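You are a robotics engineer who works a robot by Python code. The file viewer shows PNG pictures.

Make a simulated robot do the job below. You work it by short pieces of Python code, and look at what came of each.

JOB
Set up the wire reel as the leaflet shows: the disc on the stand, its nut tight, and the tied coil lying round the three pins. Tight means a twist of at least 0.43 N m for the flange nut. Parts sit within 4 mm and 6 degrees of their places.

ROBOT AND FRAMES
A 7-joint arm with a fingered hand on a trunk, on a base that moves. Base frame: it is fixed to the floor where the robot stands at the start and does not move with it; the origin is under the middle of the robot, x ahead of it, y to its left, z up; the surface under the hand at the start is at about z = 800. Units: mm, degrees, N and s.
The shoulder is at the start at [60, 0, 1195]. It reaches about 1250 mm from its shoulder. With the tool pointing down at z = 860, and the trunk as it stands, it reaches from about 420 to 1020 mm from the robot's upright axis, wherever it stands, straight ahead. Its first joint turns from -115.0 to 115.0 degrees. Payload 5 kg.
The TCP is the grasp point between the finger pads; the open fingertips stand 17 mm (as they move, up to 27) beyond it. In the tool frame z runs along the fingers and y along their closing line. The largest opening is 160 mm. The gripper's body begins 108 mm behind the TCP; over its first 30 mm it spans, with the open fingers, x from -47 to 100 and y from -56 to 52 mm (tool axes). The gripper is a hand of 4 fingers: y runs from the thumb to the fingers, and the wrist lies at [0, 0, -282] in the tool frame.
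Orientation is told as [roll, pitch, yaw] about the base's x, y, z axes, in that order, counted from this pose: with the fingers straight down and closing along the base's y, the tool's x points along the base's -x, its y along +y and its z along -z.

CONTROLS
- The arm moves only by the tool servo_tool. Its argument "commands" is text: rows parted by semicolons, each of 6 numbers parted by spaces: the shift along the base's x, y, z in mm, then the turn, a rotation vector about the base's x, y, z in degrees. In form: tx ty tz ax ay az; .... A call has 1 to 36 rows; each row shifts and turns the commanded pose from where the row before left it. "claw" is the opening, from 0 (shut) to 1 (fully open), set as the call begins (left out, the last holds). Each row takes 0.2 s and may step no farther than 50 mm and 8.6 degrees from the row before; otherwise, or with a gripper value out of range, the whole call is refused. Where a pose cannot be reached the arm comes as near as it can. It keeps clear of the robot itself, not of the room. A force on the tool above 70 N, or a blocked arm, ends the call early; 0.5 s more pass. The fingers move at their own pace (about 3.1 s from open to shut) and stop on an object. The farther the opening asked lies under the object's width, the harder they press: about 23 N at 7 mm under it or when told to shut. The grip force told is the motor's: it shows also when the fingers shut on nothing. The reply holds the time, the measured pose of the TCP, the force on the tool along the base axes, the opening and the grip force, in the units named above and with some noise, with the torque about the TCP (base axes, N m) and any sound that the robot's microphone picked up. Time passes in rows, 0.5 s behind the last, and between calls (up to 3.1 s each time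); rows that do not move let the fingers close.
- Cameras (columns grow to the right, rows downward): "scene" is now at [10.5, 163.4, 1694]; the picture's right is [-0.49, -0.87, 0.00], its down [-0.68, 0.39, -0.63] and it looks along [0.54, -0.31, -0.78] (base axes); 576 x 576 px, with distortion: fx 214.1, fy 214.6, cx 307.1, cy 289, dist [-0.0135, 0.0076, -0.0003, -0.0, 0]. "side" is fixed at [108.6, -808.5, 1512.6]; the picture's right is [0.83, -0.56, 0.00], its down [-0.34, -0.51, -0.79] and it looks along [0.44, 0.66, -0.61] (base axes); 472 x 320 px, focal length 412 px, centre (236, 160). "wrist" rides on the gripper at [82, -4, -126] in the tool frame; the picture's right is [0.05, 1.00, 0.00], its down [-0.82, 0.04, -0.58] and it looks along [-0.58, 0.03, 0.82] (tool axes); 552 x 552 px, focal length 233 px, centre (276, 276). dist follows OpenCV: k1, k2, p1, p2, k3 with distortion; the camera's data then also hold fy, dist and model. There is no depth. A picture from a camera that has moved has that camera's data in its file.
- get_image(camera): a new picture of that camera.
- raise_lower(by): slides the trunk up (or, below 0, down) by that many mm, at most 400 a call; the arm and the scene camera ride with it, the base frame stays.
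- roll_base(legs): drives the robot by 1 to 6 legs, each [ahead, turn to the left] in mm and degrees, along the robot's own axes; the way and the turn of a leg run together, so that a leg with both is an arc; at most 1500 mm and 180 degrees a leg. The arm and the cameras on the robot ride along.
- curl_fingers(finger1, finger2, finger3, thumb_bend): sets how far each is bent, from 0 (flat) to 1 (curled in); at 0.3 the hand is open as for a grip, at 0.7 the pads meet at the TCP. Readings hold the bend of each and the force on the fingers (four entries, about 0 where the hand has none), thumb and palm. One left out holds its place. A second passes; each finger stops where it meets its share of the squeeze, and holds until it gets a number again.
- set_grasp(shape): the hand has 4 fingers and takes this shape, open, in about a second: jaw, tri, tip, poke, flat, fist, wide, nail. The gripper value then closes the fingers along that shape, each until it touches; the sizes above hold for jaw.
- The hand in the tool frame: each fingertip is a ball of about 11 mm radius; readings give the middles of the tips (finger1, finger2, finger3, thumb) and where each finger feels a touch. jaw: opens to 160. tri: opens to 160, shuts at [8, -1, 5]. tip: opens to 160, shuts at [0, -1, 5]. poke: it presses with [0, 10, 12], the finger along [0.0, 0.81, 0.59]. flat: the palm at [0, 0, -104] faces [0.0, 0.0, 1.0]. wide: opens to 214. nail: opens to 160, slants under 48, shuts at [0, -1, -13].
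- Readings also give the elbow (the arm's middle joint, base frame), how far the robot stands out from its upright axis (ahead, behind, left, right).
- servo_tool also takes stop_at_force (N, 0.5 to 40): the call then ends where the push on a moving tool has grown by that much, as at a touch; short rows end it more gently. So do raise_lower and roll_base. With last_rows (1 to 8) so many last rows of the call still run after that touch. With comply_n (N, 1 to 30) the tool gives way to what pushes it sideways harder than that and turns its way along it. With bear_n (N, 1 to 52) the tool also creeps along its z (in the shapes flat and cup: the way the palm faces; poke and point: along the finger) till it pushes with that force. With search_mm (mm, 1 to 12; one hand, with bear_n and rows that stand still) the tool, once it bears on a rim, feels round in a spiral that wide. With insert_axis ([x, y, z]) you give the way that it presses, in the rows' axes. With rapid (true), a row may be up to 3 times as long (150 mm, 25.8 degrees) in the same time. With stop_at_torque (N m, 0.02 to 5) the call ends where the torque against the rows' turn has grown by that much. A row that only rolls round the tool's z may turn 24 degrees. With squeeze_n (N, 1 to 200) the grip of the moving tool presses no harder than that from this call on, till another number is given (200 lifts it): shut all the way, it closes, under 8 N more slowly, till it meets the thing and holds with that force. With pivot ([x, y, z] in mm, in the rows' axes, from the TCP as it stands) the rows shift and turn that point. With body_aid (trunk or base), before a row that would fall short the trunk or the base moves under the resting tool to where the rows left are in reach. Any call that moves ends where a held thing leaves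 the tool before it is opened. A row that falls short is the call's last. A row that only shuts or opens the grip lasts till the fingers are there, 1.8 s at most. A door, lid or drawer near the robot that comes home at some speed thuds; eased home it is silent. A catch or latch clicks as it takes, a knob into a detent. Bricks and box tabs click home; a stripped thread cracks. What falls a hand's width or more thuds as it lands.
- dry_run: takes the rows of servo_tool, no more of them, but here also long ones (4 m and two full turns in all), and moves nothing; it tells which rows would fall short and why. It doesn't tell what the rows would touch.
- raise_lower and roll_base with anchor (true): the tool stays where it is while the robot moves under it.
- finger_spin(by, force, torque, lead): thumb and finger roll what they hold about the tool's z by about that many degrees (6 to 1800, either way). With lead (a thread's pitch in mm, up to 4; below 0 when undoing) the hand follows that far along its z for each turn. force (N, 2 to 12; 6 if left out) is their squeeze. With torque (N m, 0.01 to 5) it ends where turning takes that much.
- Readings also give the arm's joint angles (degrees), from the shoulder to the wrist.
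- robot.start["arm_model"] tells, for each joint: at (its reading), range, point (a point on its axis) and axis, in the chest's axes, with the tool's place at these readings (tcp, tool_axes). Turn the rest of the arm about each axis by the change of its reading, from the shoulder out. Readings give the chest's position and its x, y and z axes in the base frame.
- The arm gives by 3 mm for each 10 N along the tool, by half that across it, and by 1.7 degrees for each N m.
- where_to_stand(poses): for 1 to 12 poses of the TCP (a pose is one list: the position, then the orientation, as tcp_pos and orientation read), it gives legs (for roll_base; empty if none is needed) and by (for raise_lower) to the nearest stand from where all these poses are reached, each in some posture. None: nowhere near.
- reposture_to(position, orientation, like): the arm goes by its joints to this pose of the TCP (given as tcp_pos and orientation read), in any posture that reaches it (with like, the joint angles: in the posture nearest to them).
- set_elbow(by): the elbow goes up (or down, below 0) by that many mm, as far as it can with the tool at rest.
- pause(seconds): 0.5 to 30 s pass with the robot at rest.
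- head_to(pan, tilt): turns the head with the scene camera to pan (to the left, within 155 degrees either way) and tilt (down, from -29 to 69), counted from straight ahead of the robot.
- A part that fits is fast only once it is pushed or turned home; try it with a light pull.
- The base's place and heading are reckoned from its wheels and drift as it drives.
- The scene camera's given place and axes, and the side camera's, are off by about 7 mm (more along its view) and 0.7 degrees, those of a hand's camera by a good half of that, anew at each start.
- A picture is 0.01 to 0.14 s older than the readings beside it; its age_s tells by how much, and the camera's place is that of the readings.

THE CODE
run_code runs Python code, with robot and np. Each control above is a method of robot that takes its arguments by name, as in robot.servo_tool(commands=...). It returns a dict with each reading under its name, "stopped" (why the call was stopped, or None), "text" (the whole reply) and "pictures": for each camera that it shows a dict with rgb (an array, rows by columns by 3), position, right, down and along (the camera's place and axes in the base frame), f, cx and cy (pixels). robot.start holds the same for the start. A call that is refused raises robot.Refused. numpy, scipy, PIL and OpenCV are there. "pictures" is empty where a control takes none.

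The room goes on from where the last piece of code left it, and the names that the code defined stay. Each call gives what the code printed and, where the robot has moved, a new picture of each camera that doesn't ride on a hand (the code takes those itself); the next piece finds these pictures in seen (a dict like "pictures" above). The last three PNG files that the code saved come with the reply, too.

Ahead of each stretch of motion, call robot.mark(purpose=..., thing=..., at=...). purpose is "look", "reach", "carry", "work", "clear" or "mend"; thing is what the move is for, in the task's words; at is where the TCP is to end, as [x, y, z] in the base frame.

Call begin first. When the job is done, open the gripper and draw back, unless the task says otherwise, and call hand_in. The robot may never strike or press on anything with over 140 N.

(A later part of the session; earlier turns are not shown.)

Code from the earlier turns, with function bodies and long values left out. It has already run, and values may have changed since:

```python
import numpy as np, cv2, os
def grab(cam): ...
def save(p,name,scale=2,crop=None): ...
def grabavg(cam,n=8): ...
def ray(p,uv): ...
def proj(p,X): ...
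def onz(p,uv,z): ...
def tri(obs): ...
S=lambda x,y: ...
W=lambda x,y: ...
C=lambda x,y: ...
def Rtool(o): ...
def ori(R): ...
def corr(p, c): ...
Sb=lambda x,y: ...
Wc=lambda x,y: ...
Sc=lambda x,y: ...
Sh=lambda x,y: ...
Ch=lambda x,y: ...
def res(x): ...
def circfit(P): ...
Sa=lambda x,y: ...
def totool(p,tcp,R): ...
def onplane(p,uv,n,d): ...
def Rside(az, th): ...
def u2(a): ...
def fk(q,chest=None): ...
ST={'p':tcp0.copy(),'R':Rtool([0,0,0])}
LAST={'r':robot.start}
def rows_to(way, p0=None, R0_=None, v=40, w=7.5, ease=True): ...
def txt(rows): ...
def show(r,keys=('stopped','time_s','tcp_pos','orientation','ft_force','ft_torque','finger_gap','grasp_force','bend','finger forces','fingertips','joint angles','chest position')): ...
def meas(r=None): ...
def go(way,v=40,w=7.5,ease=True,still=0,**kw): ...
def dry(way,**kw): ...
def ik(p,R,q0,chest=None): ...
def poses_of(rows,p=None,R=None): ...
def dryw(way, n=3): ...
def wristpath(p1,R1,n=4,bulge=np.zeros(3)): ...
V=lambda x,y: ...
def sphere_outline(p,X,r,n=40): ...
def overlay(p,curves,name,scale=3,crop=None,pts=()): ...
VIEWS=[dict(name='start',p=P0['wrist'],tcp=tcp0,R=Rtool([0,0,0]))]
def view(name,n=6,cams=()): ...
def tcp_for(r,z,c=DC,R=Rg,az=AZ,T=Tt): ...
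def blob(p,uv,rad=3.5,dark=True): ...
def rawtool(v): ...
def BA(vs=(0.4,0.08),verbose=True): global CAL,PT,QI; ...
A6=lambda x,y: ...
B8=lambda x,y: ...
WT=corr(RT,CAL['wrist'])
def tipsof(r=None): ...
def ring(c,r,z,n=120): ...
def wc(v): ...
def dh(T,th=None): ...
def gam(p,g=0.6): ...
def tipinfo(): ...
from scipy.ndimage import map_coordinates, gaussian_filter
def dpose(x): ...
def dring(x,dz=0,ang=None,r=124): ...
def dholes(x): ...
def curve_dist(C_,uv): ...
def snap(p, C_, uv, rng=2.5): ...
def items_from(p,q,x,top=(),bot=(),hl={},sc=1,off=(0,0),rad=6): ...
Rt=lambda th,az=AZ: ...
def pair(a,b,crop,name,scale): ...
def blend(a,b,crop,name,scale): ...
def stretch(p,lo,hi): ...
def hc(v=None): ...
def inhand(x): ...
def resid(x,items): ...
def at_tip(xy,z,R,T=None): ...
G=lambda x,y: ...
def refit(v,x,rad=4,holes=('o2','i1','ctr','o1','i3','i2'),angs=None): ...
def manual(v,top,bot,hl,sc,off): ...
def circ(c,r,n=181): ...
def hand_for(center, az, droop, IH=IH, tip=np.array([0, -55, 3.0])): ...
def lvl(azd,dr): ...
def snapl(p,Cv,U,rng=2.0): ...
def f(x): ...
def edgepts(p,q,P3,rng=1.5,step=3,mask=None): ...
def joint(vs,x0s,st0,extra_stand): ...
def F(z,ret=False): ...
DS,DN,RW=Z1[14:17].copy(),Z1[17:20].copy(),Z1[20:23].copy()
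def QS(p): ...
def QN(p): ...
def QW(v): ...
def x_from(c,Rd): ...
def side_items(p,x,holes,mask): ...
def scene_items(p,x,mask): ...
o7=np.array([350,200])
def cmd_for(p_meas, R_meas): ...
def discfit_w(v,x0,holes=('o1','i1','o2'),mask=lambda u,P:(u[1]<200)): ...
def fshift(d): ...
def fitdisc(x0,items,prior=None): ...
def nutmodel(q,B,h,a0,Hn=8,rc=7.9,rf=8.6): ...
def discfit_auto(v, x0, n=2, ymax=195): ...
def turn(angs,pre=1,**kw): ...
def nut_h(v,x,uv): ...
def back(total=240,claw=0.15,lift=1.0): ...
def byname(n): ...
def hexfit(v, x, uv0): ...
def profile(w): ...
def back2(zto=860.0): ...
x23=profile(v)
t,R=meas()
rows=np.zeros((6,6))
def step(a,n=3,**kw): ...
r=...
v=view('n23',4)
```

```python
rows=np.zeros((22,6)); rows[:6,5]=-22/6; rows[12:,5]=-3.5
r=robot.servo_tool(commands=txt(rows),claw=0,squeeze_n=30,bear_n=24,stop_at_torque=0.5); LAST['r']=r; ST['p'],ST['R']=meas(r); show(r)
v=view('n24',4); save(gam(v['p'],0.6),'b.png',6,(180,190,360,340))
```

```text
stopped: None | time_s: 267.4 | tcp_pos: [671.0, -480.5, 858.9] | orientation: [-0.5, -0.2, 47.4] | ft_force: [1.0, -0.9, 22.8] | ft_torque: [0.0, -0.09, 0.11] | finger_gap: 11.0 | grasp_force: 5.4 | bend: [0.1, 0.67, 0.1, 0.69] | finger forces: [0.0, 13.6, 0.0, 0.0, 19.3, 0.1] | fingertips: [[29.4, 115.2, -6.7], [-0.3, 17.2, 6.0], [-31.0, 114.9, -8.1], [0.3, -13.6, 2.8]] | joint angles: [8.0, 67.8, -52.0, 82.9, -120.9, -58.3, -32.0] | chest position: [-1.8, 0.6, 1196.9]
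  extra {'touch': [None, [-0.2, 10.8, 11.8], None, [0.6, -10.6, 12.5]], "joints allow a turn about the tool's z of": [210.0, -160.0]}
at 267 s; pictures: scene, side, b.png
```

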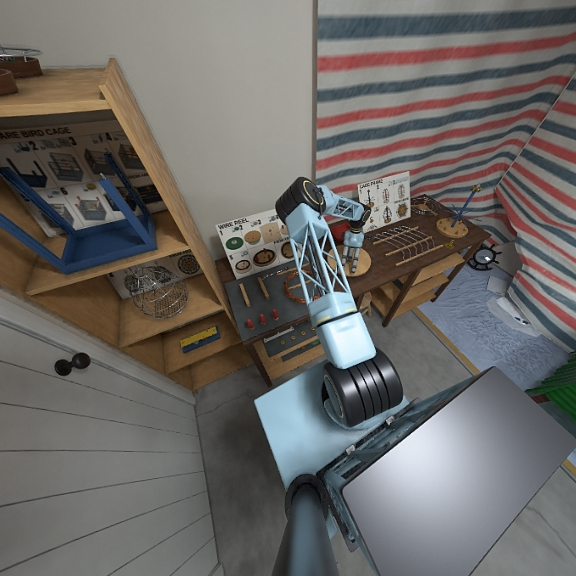

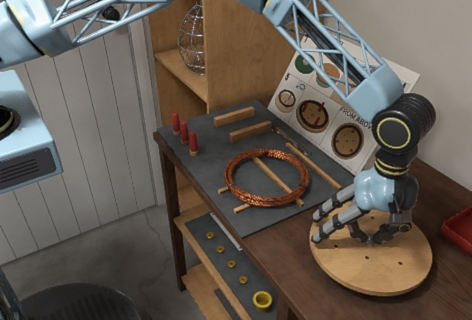

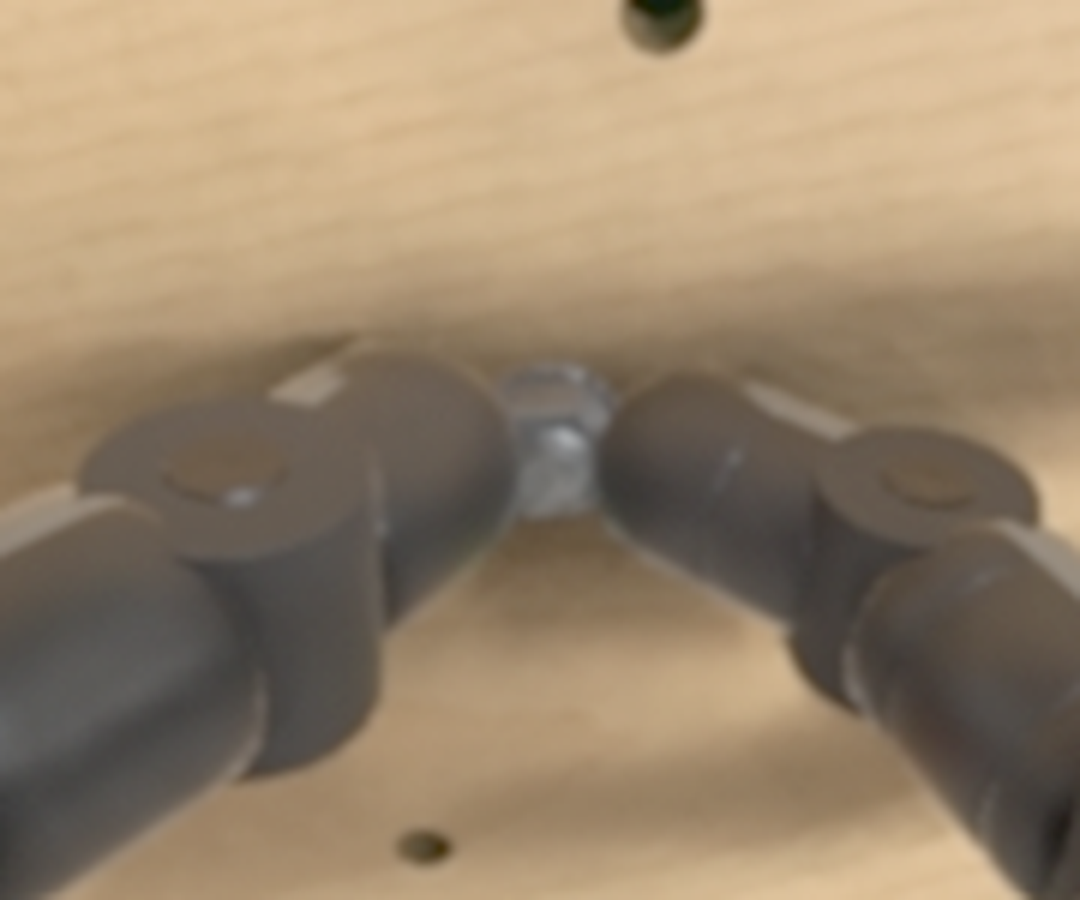

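```python
w1,w2,w3=byname('n1')[0],byname('n2')[0],byname('n3')[0]; qa,qb,qc=QW(w1),QW(w2),QW(w3); qs=QS(w1['side'])
S10=lambda u:np.array(u)/10+(260,120)
L1=tri([(qa,np.array((448,560))/2),(qb,np.array((432,618))/2),(qc,np.array((410,668))/2),(qs,S10((980,570)))]); print('corner',L1)
L2=tri([(qa,np.array((615,693))/2),(qb,np.array((633,779))/2),(qc,np.array((632,870))/2),(qs,S10((870,208)))]); print('fig',L2)
L3=onz(qs,S10((215,0)),L1[0][2]); print('edge far',L3)
nL=np.cross(L3-L1[0],L2[0]-L1[0]); nL/=np.linalg.norm(nL); nL*=-np.sign(nL[0]); print('normal',nL, 'x at y=-30:',[(z,round(L1[0][0]-(nL[1]*(-30-L1[0][1])+nL[2]*(z-L1[0][2]))/nL[0],1)) for z in(810,838,866,900,930)])
# thumb and finger joints in the nail shape (side faces)
qt=corr(dict(WT),np.r_[0,0,0,RW])
for nm,u,xs in(('thumb mid',(155,637),14),('thumb kn',(339,540),12.5),('f kn',(724,562),11)):
    d=ray(qt,np.array(u)/2); print(nm,qt['position']+d*(xs-qt['position'][0])/d[0])
for u in[(62,670),(250,620)]:
    d=ray(qt,np.array(u)/2); print('cap edge',qt['position']+d*(10-qt['position'][0])/d[0])
print('head start',onz(qa,np.array((915,190))/5+o7,813),onz(qa,np.array((1005,150))/5+o7,814),onz(qa,np.array((1005,290))/5+o7,814))
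for u in[(120,100),(165,65),(195,75),(160,125)]: print('head',onz(qs,S10(u),813))
# coil outer edge
for z in(830,):
    P=[onz(qa,np.array(u)/2,z) for u in[(378,10),(440,150),(540,275),(650,332),(780,343),(900,312),(1020,240),(1100,175)]]; print(circfit(P))
    P=[onz(qs,np.array(u),z) for u in[S10((495,590)),S10((420,400)),S10((400,765)),S10((200,292)),np.array((668,670))/9+(150,100),np.array((780,490))/9+(150,100)]]; print(circfit(P))
sd=grabavg('side',12); save(gam(sd,0.6),'a.png',16,(265,118,325,165))
```

```text
corner (array([ 850.9 , -285.73,  804.46]), [[-0.8, 1.0], [1.7, 0.4], [-1.4, -0.5], [-0.4, 0.2]])
fig (array([ 881.99, -203.53,  862.98]), [[-0.9, 0.0], [0.9, 1.0], [0.4, -0.5], [-0.1, 0.1]])
edge far [862.83  52.8  804.46]
normal [-0.9   0.03  0.43] x at y=-30: [(810, np.float64(862.6)), (838, np.float64(876.1)), (866, np.float64(889.6)), (900, np.float64(905.9)), (930, np.float64(920.4))]
thumb mid [ 14.   -70.06 -56.78]
thumb kn [ 12.5  -49.94 -20.86]
f kn [ 11.    48.17 -21.82]
cap edge [ 10.   -84.72 -61.69]
cap edge [ 10.   -58.91 -47.52]
head start [799.53  -6.06 813.  ] [791.64   3.37 814.  ] [819.34  21.89 814.  ]
head [792.91  13.37 813.  ]
head [816.75  21.26 813.  ]
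head [820.95  11.58 813.  ]
head [794.55  -4.4  813.  ]
(array([ 630. , -165.8]), np.float64(112.9), array([-0.6,  0.4,  1. , -0.5, -0.8,  0.4,  0. ,  0.1]))
(array([ 640. , -161.8]), np.float64(113.5), array([-3.7, -0.1,  3.1,  1.4, -1.4,  0.6]))
at 267 s; pictures: a.png
```

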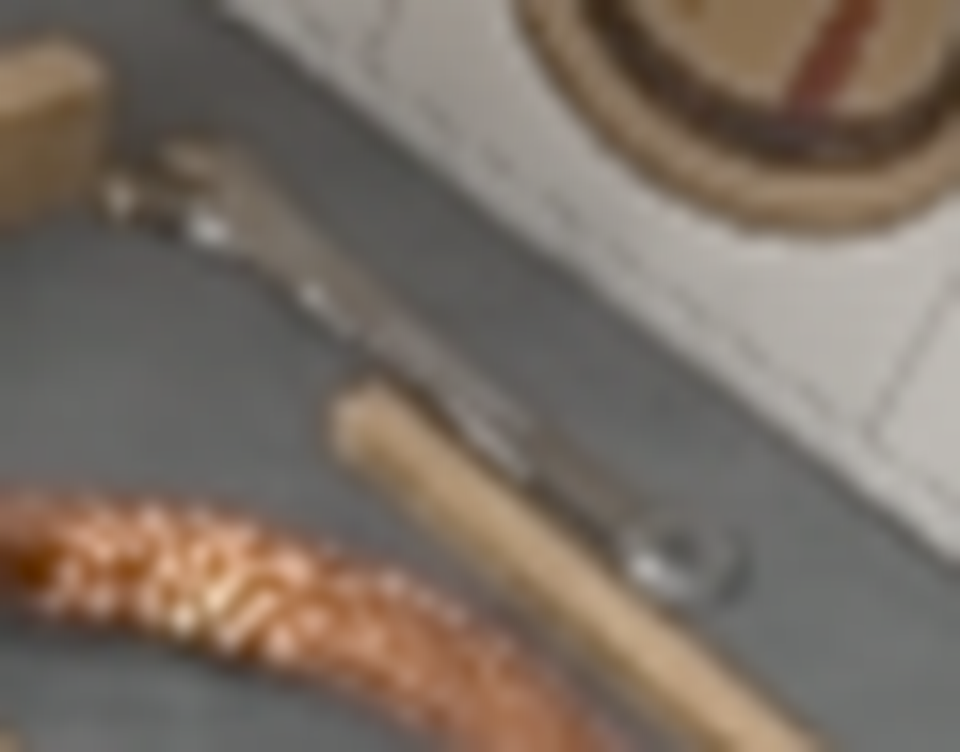

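```python
robot.mark(purpose='clear',thing='flange nut',at=[672.,-470.,890.])
t,R=meas(); 
rows=np.array([[0,0,4,0,0,0],[0,0,3,0,0,0],[0,0,6,0,0,2],[0,3,11,0,0,5],[0,5,9,0,0,5]],float)
r=robot.servo_tool(commands=txt(rows),claw=0.2,squeeze_n=200); LAST['r']=r; show(r); ST['p'],ST['R']=meas(r)
v=view('n25',6); x25=discfit_auto(v,x23); save(gam(v['p'],0.6),'a.png',16,(235,210,305,280))
r=robot.set_grasp(shape='nail'); LAST['r']=r
robot.mark(purpose='reach',thing='spanner',at=[806.,-34.,809.])
RS=Rtool([0,0,84.3])
way=[(np.array([690,-330,900]),Rtool([0,0,70])),(np.array([760,-110,892]),RS),(np.array([803,-34,852]),RS)]
dryw(way)
r=go(way,v=30,claw=0.11,still=1); tipinfo()
v=view('s1',8,['side']); save(gam(v['p'],0.75),'b.png',2); save(gam(v['p'],0.75),'c.png',10,(220,30,320,130))
```

```text
stopped: None | time_s: 268.8 | tcp_pos: [669.0, -472.7, 880.3] | orientation: [-0.1, 0.1, 58.8] | ft_force: [0.2, -0.2, -0.2] | ft_torque: [0.01, 0.02, 0.01] | finger_gap: 31.2 | grasp_force: 0.1 | bend: [0.02, 0.62, 0.02, 0.62] | finger forces: [0.0, 0.0, 0.1, 0.0, 0.0, 0.0] | fingertips: [[29.7, 123.2, -13.4], [-0.1, 26.5, 6.0], [-30.0, 123.9, -14.1], [0.1, -28.1, 3.7]] | joint angles: [7.4, 65.1, -51.5, 84.2, -123.8, -58.6, -41.8] | chest position: [0.2, 0.1, 1195.9]
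  extra {"joints allow a turn about the tool's z of": [220.0, -150.0]}
disc [ 670.48 -479.24  842.82    0.3     0.14   38.39] rms 0.83 sd [0.17 0.15 0.13 0.15 0.15 0.18]
disc [ 670.52 -479.27  842.75    0.35    0.15   38.37] rms 0.83 sd [0.17 0.16 0.14 0.15 0.15 0.18]
every row is in reach
fingertips at the last pose, as now bent (base frame): [[679.0, -50.0, 867.0], [715.0, -24.0, 847.0], [683.0, 9.0, 868.0], [892.0, -41.0, 847.0]]
stopped: None | time_s: 273.7 | tcp_pos: [804.2, -31.5, 852.4] | orientation: [0.5, 0.2, 84.3] | ft_force: [-0.7, -0.1, 0.1] | ft_torque: [0.02, -0.03, 0.01] | finger_gap: 18.1 | grasp_force: 0.0 | bend: [0.01, 0.71, 0.01, 0.56] | finger forces: [0.0, 0.0, 0.1, 0.0, 0.0, 0.1] | fingertips: [[30.4, 125.6, -15.0], [0.4, 19.3, -11.8], [-29.8, 124.8, -15.7], [-0.3, -21.9, -13.8]] | joint angles: [-26.8, 63.5, -46.5, 88.3, -126.0, -53.2, -32.6] | chest position: [0.1, 0.4, 1195.9]
  extra {"joints allow a turn about the tool's z of": [210.0, -160.0]}
tips world [[676.3, -49.2, 868.6], [785.1, -29.9, 864.4], [683.1, 10.6, 869.1], [826.1, -33.3, 866.0]] r [427.65 461.38 487.6  470.07]
at 274 s; pictures: scene, side, a.png, b.png, c.png
```

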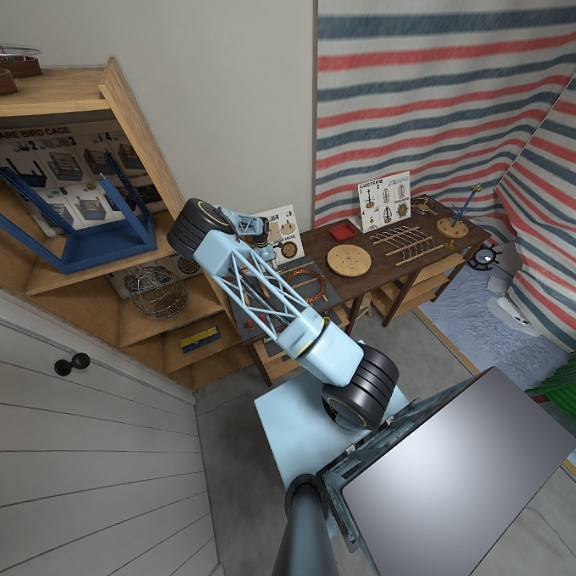

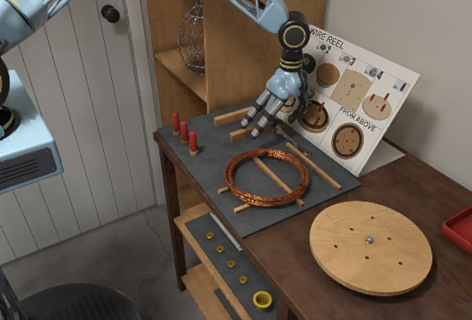

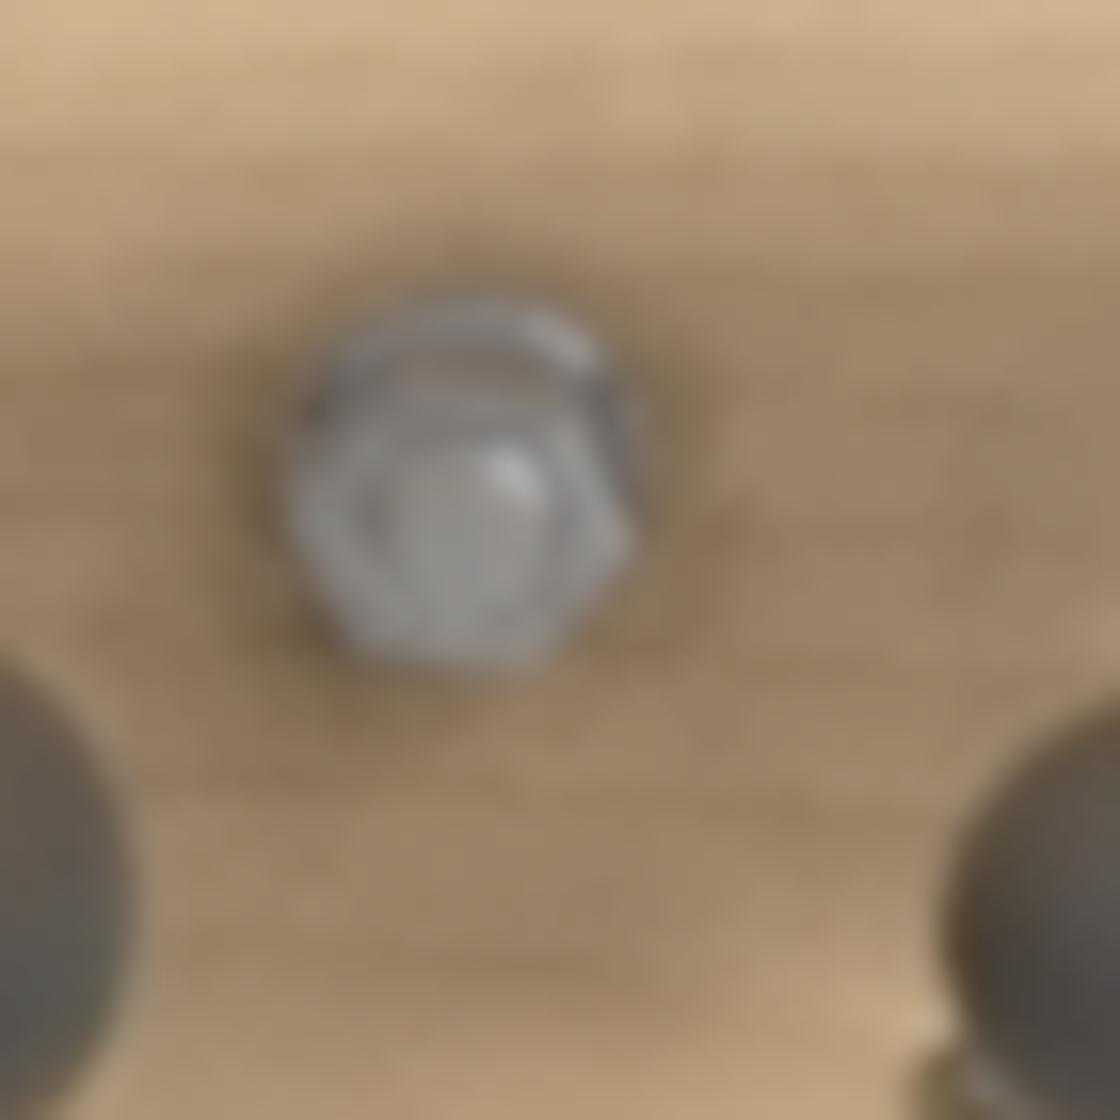

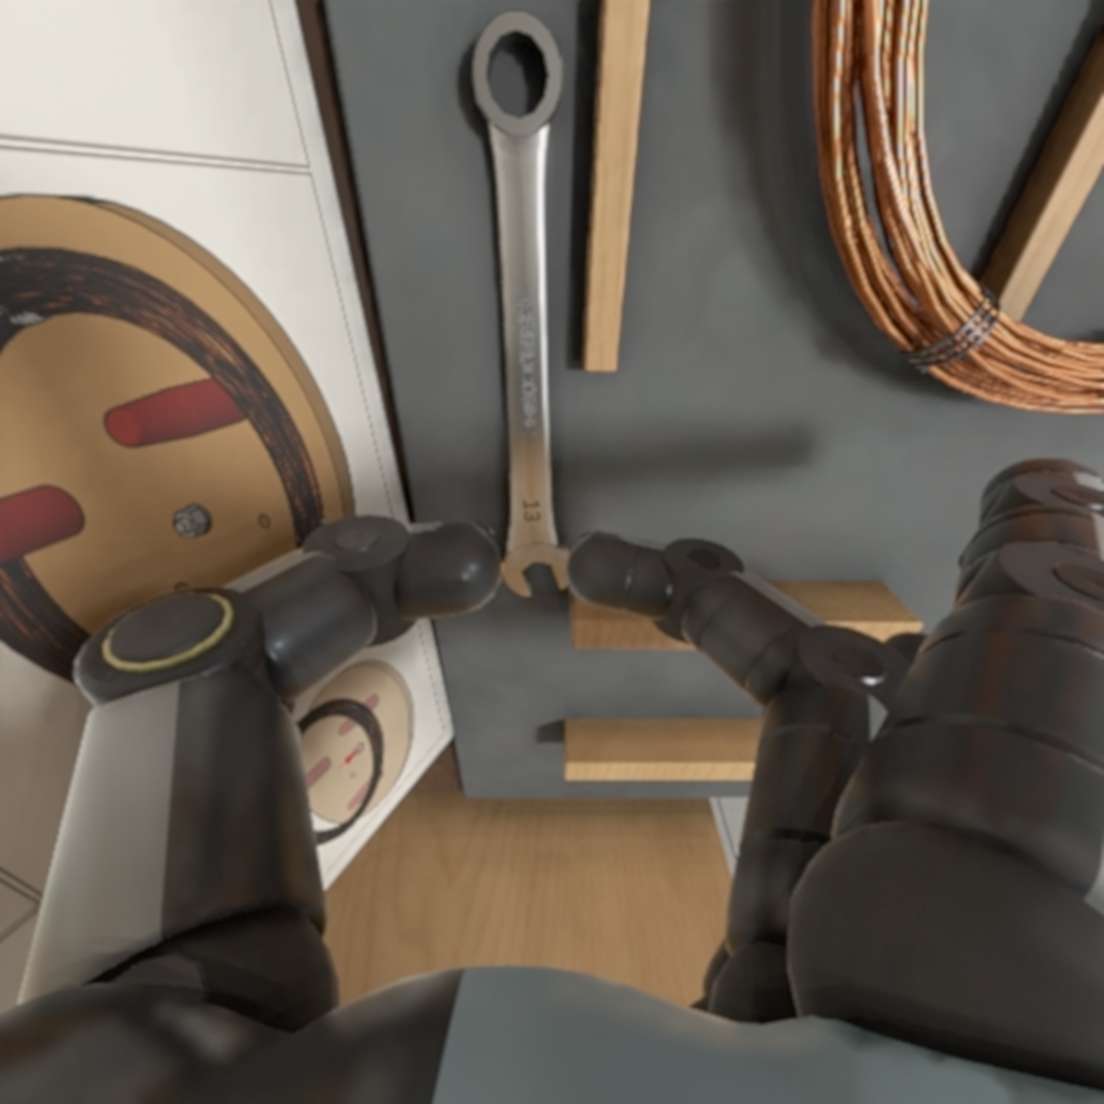

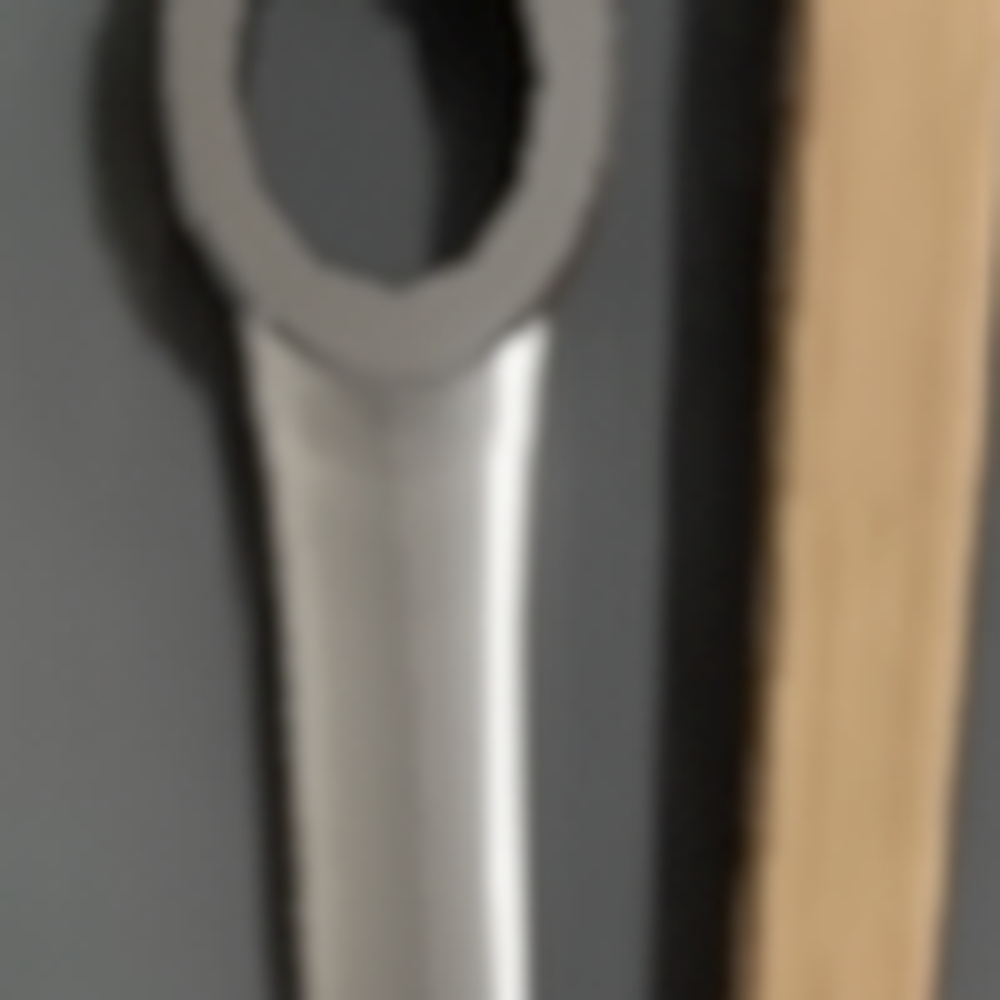

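```python
v=VIEWS[-1]; qw=QW(v); t,R=meas(); H2=lambda u:np.array(u)/2
print('ring',tri([(qw,H2((517,74))),(qa,np.array((150,222))/5+o7),(qs,S10((478,328)))]))
for u in[(487,74),(547,74),(516,31),(519,118),(472,74),(563,74),(515,12)]: print('ring pt',onz(qw,H2(u),816))
for a_,b_ in(((499,200),(545,200)),((505,350),(548,350)),((508,450),(551,450)),((510,500),(553,500))):
    A_,B_=onz(qw,H2(a_),812.5),onz(qw,H2(b_),812.5); print('handle',(A_+B_)/2,np.linalg.norm(A_-B_))
print('head',[onz(qw,H2(u),813).round(1) for u in[(502,570),(528,597),(562,588),(539,563)]])
print('coil',[onz(qw,H2(u),832).round(1) for u in[(910,360),(960,396),(1030,411),(1100,413)]])
print('bar foot',[onz(qw,H2(u),808.5).round(1) for u in[(760,582),(882,582)]],'top',[onz(qw,H2(u),837.5).round(1) for u in[(575,620),(920,623)]])
print('leaflet foot',[onz(qw,H2(u),804.5).round(1) for u in[(330,165),(385,420),(452,735)]])
print('stick end',[onz(qw,H2(u),820.5).round(1) for u in[(585,370),(616,371)]])
save(gam(v['p'],0.75),'a.png',16,(230,0,290,75))
```

```text
ring (array([ 802.46, -140.22,  816.62]), [[-0.2, 0.5], [-0.1, -0.8], [0.1, -0.2]])
ring pt [ 809.45 -140.82  816.  ]
ring pt [ 795.29 -140.19  816.  ]
ring pt [ 801.97 -147.45  816.  ]
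ring pt [ 802.58 -132.83  816.  ]
ring pt [ 812.98 -140.98  816.  ]
ring pt [ 791.51 -140.02  816.  ]
ring pt [ 801.92 -150.36  816.  ]
handle [ 803.32 -116.89  812.5 ] 12.488164745135352
handle [805.12 -78.77 812.5 ] 13.696212910743787
handle [806.71 -45.07 812.5 ] 15.484883060124337
handle [807.48 -24.68 812.5 ] 16.56733124082973
head [array([822.4,   8. , 813. ]), array([812.6,  23.7, 813. ]), array([797.3,  19.4, 813. ]), array([806.5,   5.2, 813. ])]
coil [array([694.9, -74.5, 832. ]), array([675.8, -63.3, 832. ]), array([652. , -57.5, 832. ]), array([629.9, -55.7, 832. ])]
bar foot [array([708.1,  25. , 808.5]), array([652.4,  28.3, 808.5])] top [array([792.9,  15.7, 837.5]), array([655.4,  25.8, 837.5])]
leaflet foot [array([ 855.6, -127.3,  804.5]), array([858.6, -56.1, 804.5]), array([867.2, 136.3, 804.5])]
stick end [array([787.1, -73.7, 820.5]), array([777.5, -72.9, 820.5])]
at 274 s; pictures: a.png
```

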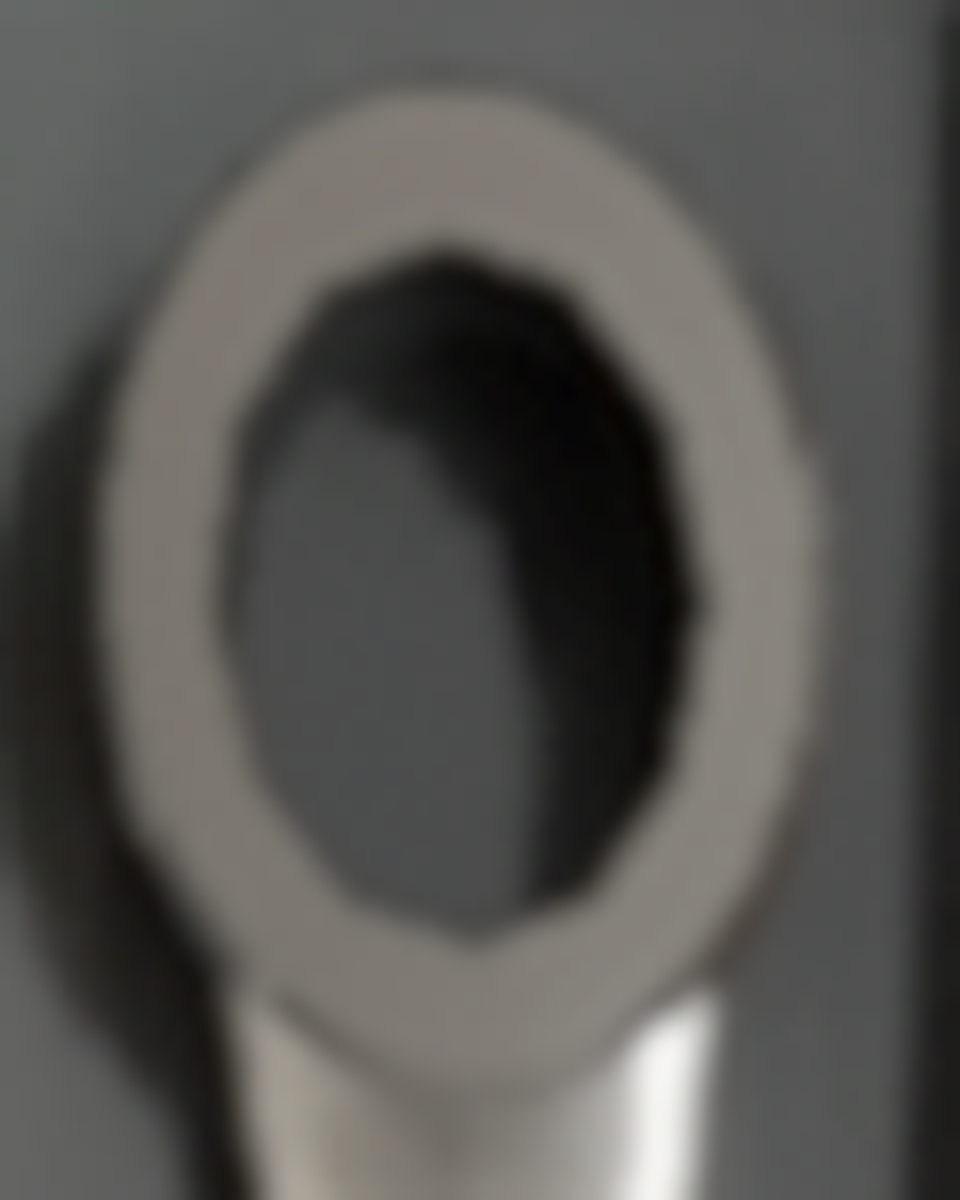

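```python
pc,Rc=cmd_for([806.0,-38.5,818],Rtool([0,0.3,82.3])); print(pc,ori(Rc))
r=go([(pc+[0,0,10],Rc),(pc,Rc)],v=7,w=1,ease=True)
t,R=meas(); v=view('s2',3); qw=QW(v); tipinfo()
save(gam(v['p'],0.75),'a.png',6,(190,190,360,340))
if abs(r['ft_force'][2])<2 and abs(r['ft_force'][0])<2:
    e=np.array([806.0,-38.5])-t[:2]; e=np.clip(e,-1.5,1.5)*0.6
    r=go([(ST['p']+[e[0],e[1],-3],None),(ST['p']+[e[0],e[1],-14],None)],v=2.2,ease=False,stop_at_force=2.5); tipinfo()
v=view('s3',4,['side']); save(gam(v['p'],0.75),'b.png',6,(190,190,360,340)); save(gam(v['p'],0.75),'c.png',2)
```

```text
[804.8 -41.  817.6] [-0.49  0.08 82.3 ]
stopped: None | time_s: 275.4 | tcp_pos: [807.0, -38.7, 817.7] | orientation: [-0.2, 0.1, 82.4] | ft_force: [-0.4, 0.7, 0.3] | ft_torque: [0.0, 0.02, -0.02] | finger_gap: 18.1 | grasp_force: 0.0 | bend: [0.01, 0.71, 0.01, 0.56] | finger forces: [0.0, 0.0, 0.0, 0.0, 0.1, 0.1] | fingertips: [[30.4, 125.6, -15.0], [0.4, 19.3, -11.8], [-29.8, 124.8, -15.7], [-0.3, -21.9, -13.8]] | joint angles: [-25.5, 66.1, -45.1, 87.8, -123.5, -50.8, -32.6] | chest position: [0.2, 0.3, 1195.9]
  extra {"joints allow a turn about the tool's z of": [210.0, -160.0]}
tips world [[678.4, -52.2, 832.3], [787.8, -36.5, 829.4], [687.2, 7.4, 832.9], [828.7, -41.3, 831.6]] r [424.72 455.71 484.51 463.46]
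stopped: stopped in row 7: the force on the tool changed by as much as was asked; the commanded pose now lies on the row's line, as far along as the tool got | time_s: 277.5 | tcp_pos: [804.8, -39.7, 807.1] | orientation: [-0.3, 0.1, 82.4] | ft_force: [-0.9, -0.4, 1.2] | ft_torque: [0.01, 0.02, 0.0] | finger_gap: 18.3 | grasp_force: 0.0 | bend: [0.01, 0.71, 0.01, 0.56] | finger forces: [0.0, 0.7, 0.0, 0.0, 0.3, 0.1] | fingertips: [[30.4, 125.6, -15.0], [0.4, 19.3, -11.8], [-29.8, 124.8, -15.7], [-0.3, -21.9, -13.8]] | joint angles: [-25.2, 66.8, -44.6, 87.7, -123.0, -50.1, -32.9] | chest position: [0.0, 0.3, 1195.9]
  extra {'touch': [None, [-0.3, 18.8, -1.9], None, None], "joints allow a turn about the tool's z of": [210.0, -160.0], 'stopped in row 7': "the force on the tool changed by as much as was asked; the commanded pose now lies on the row's line, as far along as the tool got"}
tips world [[676.2, -53.2, 821.5], [785.6, -37.5, 818.8], [685.0, 6.4, 822.1], [826.5, -42.3, 821.0]] r [423.69 454.18 483.44 461.77]
at 278 s; pictures: scene, side, a.png, b.png, c.png
```

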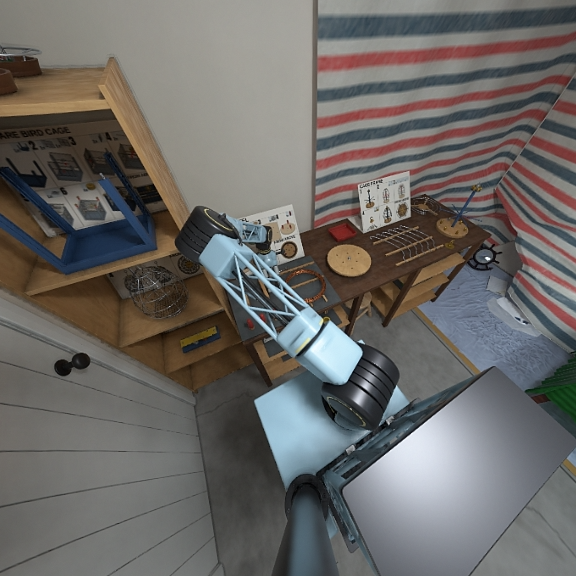

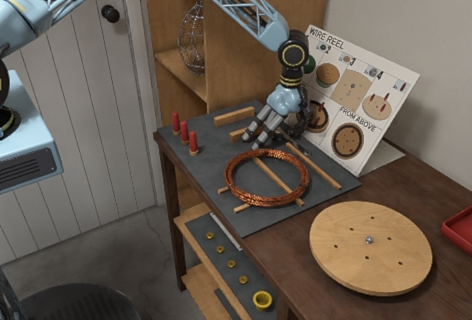

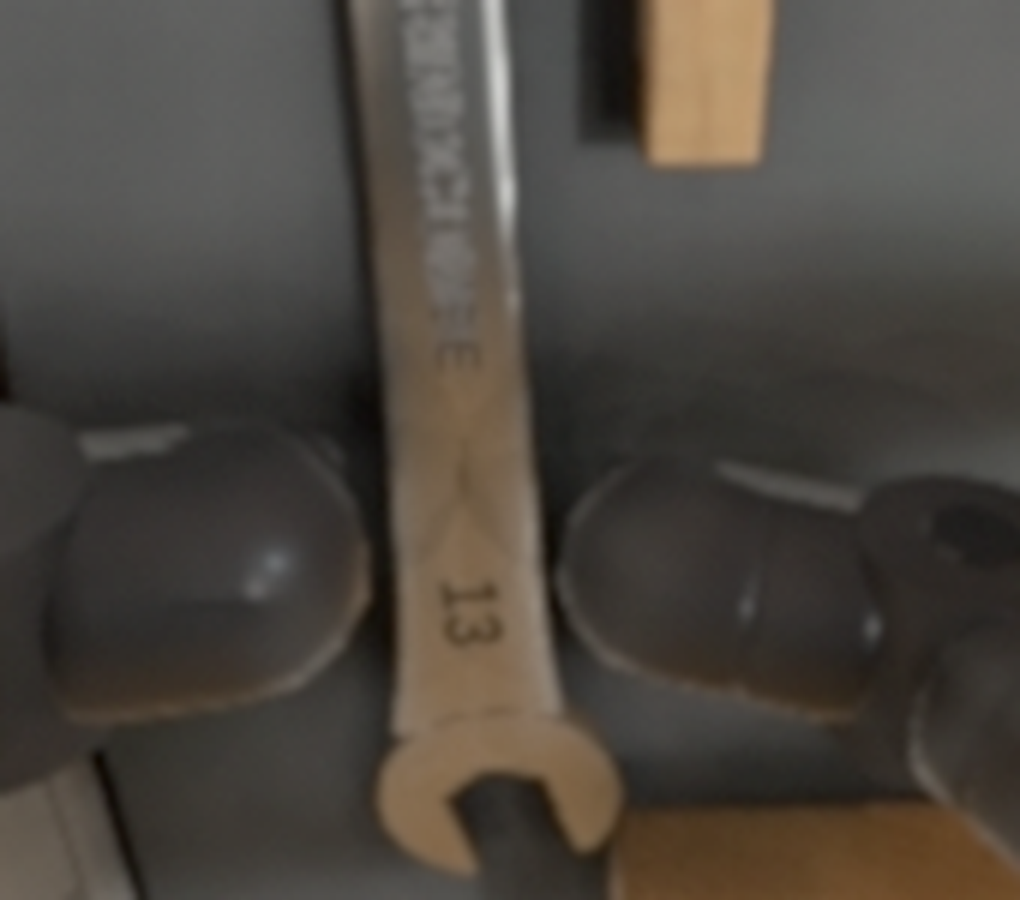

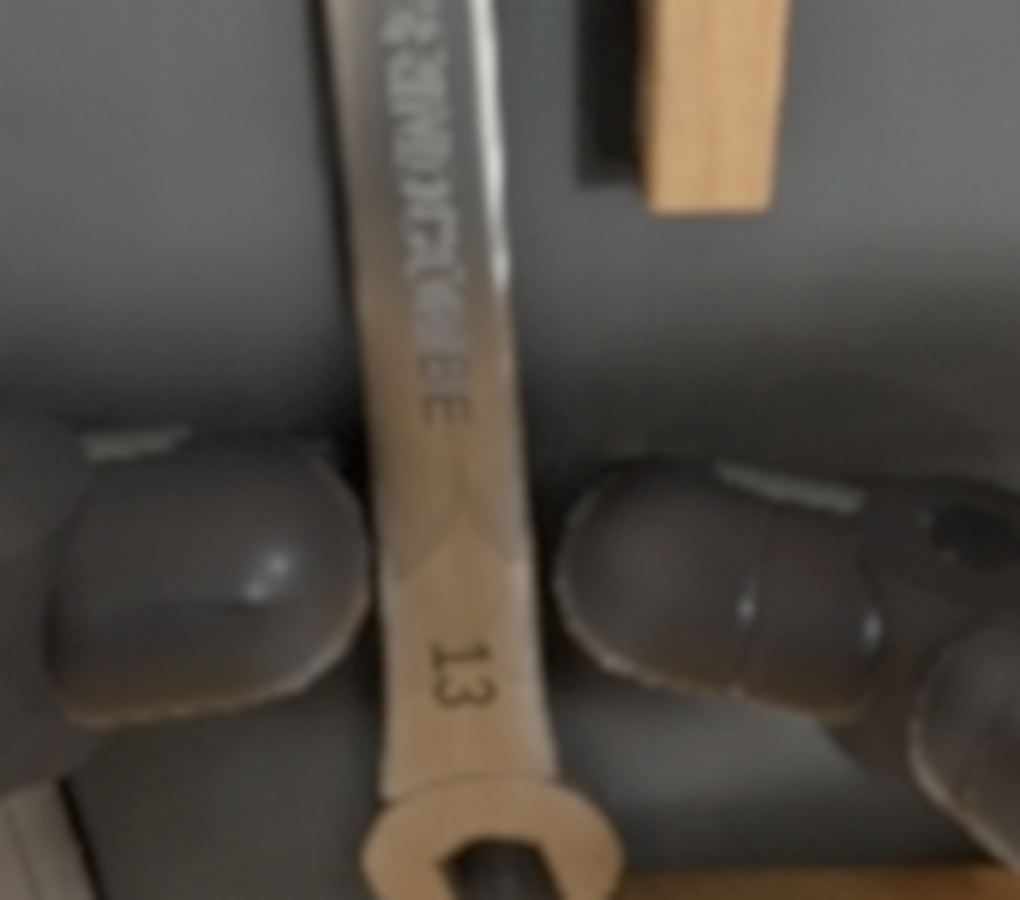

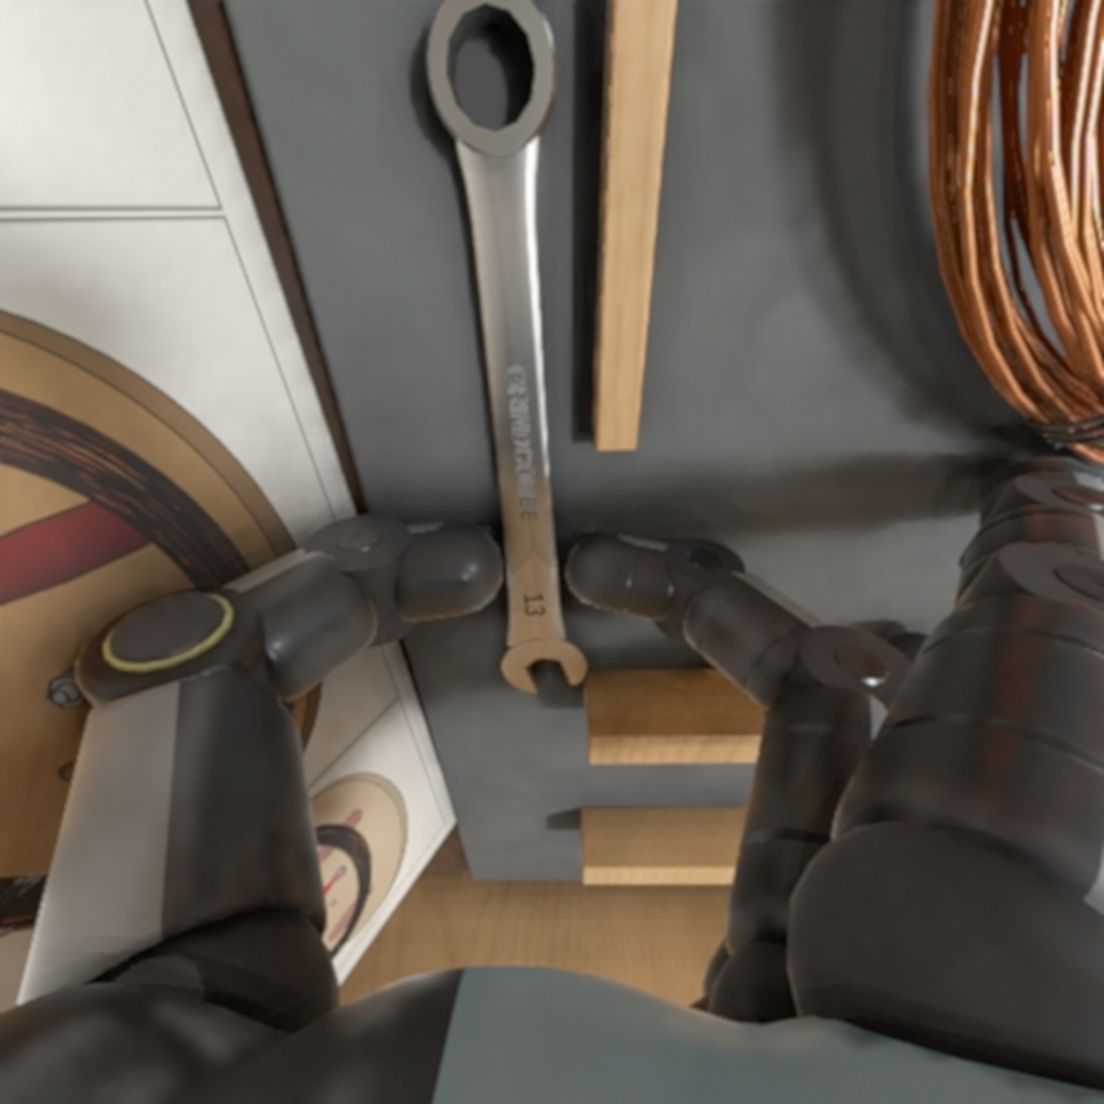

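```python
r=robot.servo_tool(commands=txt(np.array([[0,0,-1.0,0,0,0]])),); LAST['r']=r; print(r['ft_force'],r['finger forces'])
r=robot.servo_tool(commands=txt(np.zeros((5,6))),claw=0,squeeze_n=10,bear_n=7); LAST['r']=r; show(r); ST['p'],ST['R']=meas(r)
v=view('s4',4); save(gam(v['p'],0.75),'b.png',6,(190,200,360,360))
```

```text
[-0.1, 0.4, 3.5] [0.1, 1.9, 0.0, 0.0, 0.9, 0.0]
stopped: None | time_s: 279.8 | tcp_pos: [805.4, -39.1, 807.8] | orientation: [0.8, 0.0, 82.4] | ft_force: [-1.6, 0.7, 7.5] | ft_torque: [0.1, 0.75, 0.04] | finger_gap: 8.6 | grasp_force: 4.8 | bend: [0.09, 0.73, 0.09, 0.58] | finger forces: [3.2, 3.2, 3.2, 0.0, 3.3, 0.0] | fingertips: [[30.1, 117.0, -7.8], [-0.1, 12.8, -12.7], [-30.2, 116.7, -8.8], [-0.8, -18.8, -15.1]] | joint angles: [-25.1, 67.2, -44.8, 86.7, -123.8, -51.5, -32.0] | chest position: [0.9, 0.2, 1195.8]
  extra {'mean force': [-2.14, 0.03, 7.01], 'touch': [[30.0, 117.4, 0.2], [-1.5, 6.1, -5.0], [-29.9, 116.8, 0.2], [1.9, -9.0, -5.6]], "joints allow a turn about the tool's z of": [210.0, -160.0]}
at 280 s; pictures: scene, side, b.png
```

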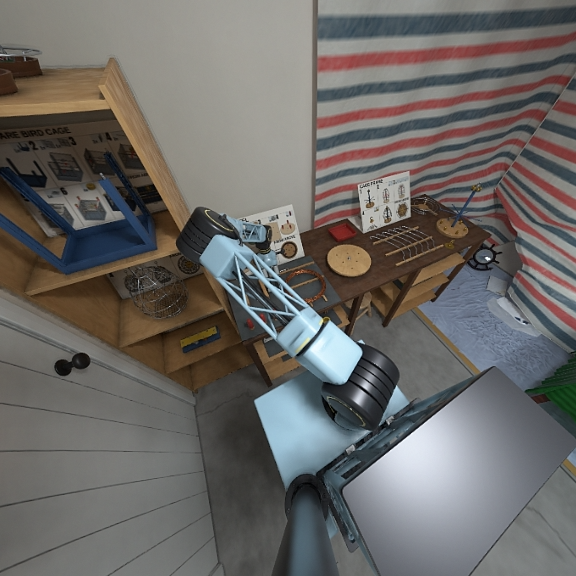

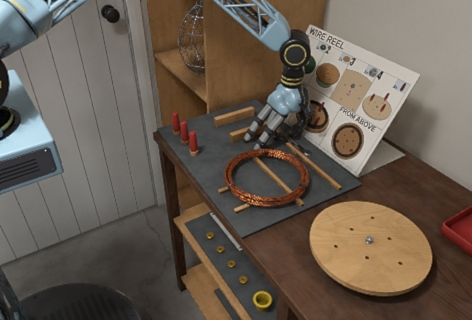

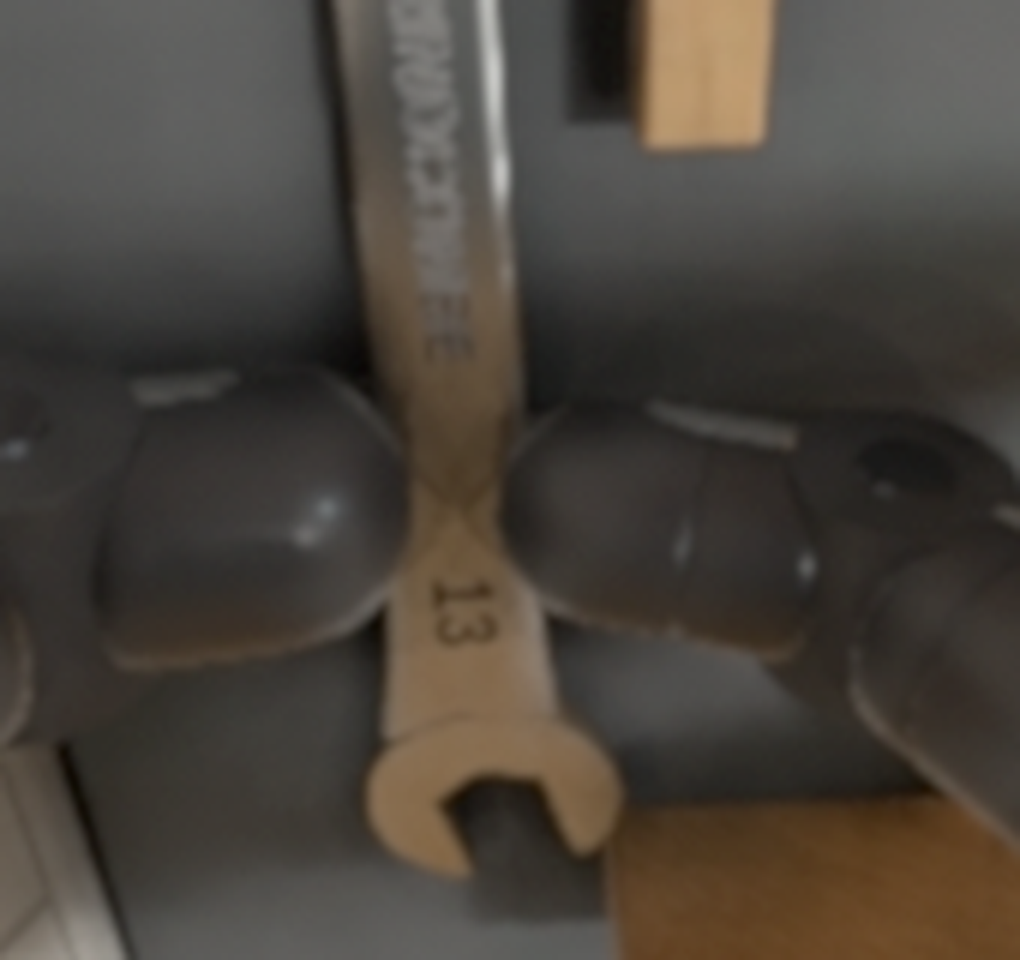

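```python
robot.mark(purpose='carry',thing='spanner',at=[670.,-530.,850.])
r=go([(ST['p']+[0,0,18],None)],v=6,ease=False,still=2)
v=view('s5',4,['side']); save(gam(v['p'],0.75),'b.png',6,(190,200,360,360)); save(gam(v['p'],0.75),'c.png',2); save(gam(v['side'],0.7),'a.png',12,(255,100,335,170))
```

```text
stopped: None | time_s: 280.9 | tcp_pos: [806.7, -38.8, 822.2] | orientation: [-0.2, 0.0, 82.4] | ft_force: [-0.1, -0.3, -0.8] | ft_torque: [-0.01, -0.01, -0.02] | finger_gap: 6.4 | grasp_force: 4.9 | bend: [0.14, 0.73, 0.15, 0.59] | finger forces: [0.0, 4.5, 0.1, 0.0, 5.9, 0.0] | fingertips: [[30.4, 111.2, -5.0], [-0.4, 13.1, -11.5], [-29.7, 110.4, -3.2], [0.7, -16.7, -13.9]] | joint angles: [-25.6, 65.7, -45.3, 87.8, -123.6, -51.1, -32.5] | chest position: [-0.2, 0.5, 1196.8]
  extra {'mean force': [0.38, 0.25, -0.38], 'touch': [None, [-3.3, 5.3, -4.0], None, [3.7, -8.7, -2.9]], "joints allow a turn about the tool's z of": [210.0, -160.0]}
at 281 s; pictures: scene, side, b.png, c.png, a.png
```

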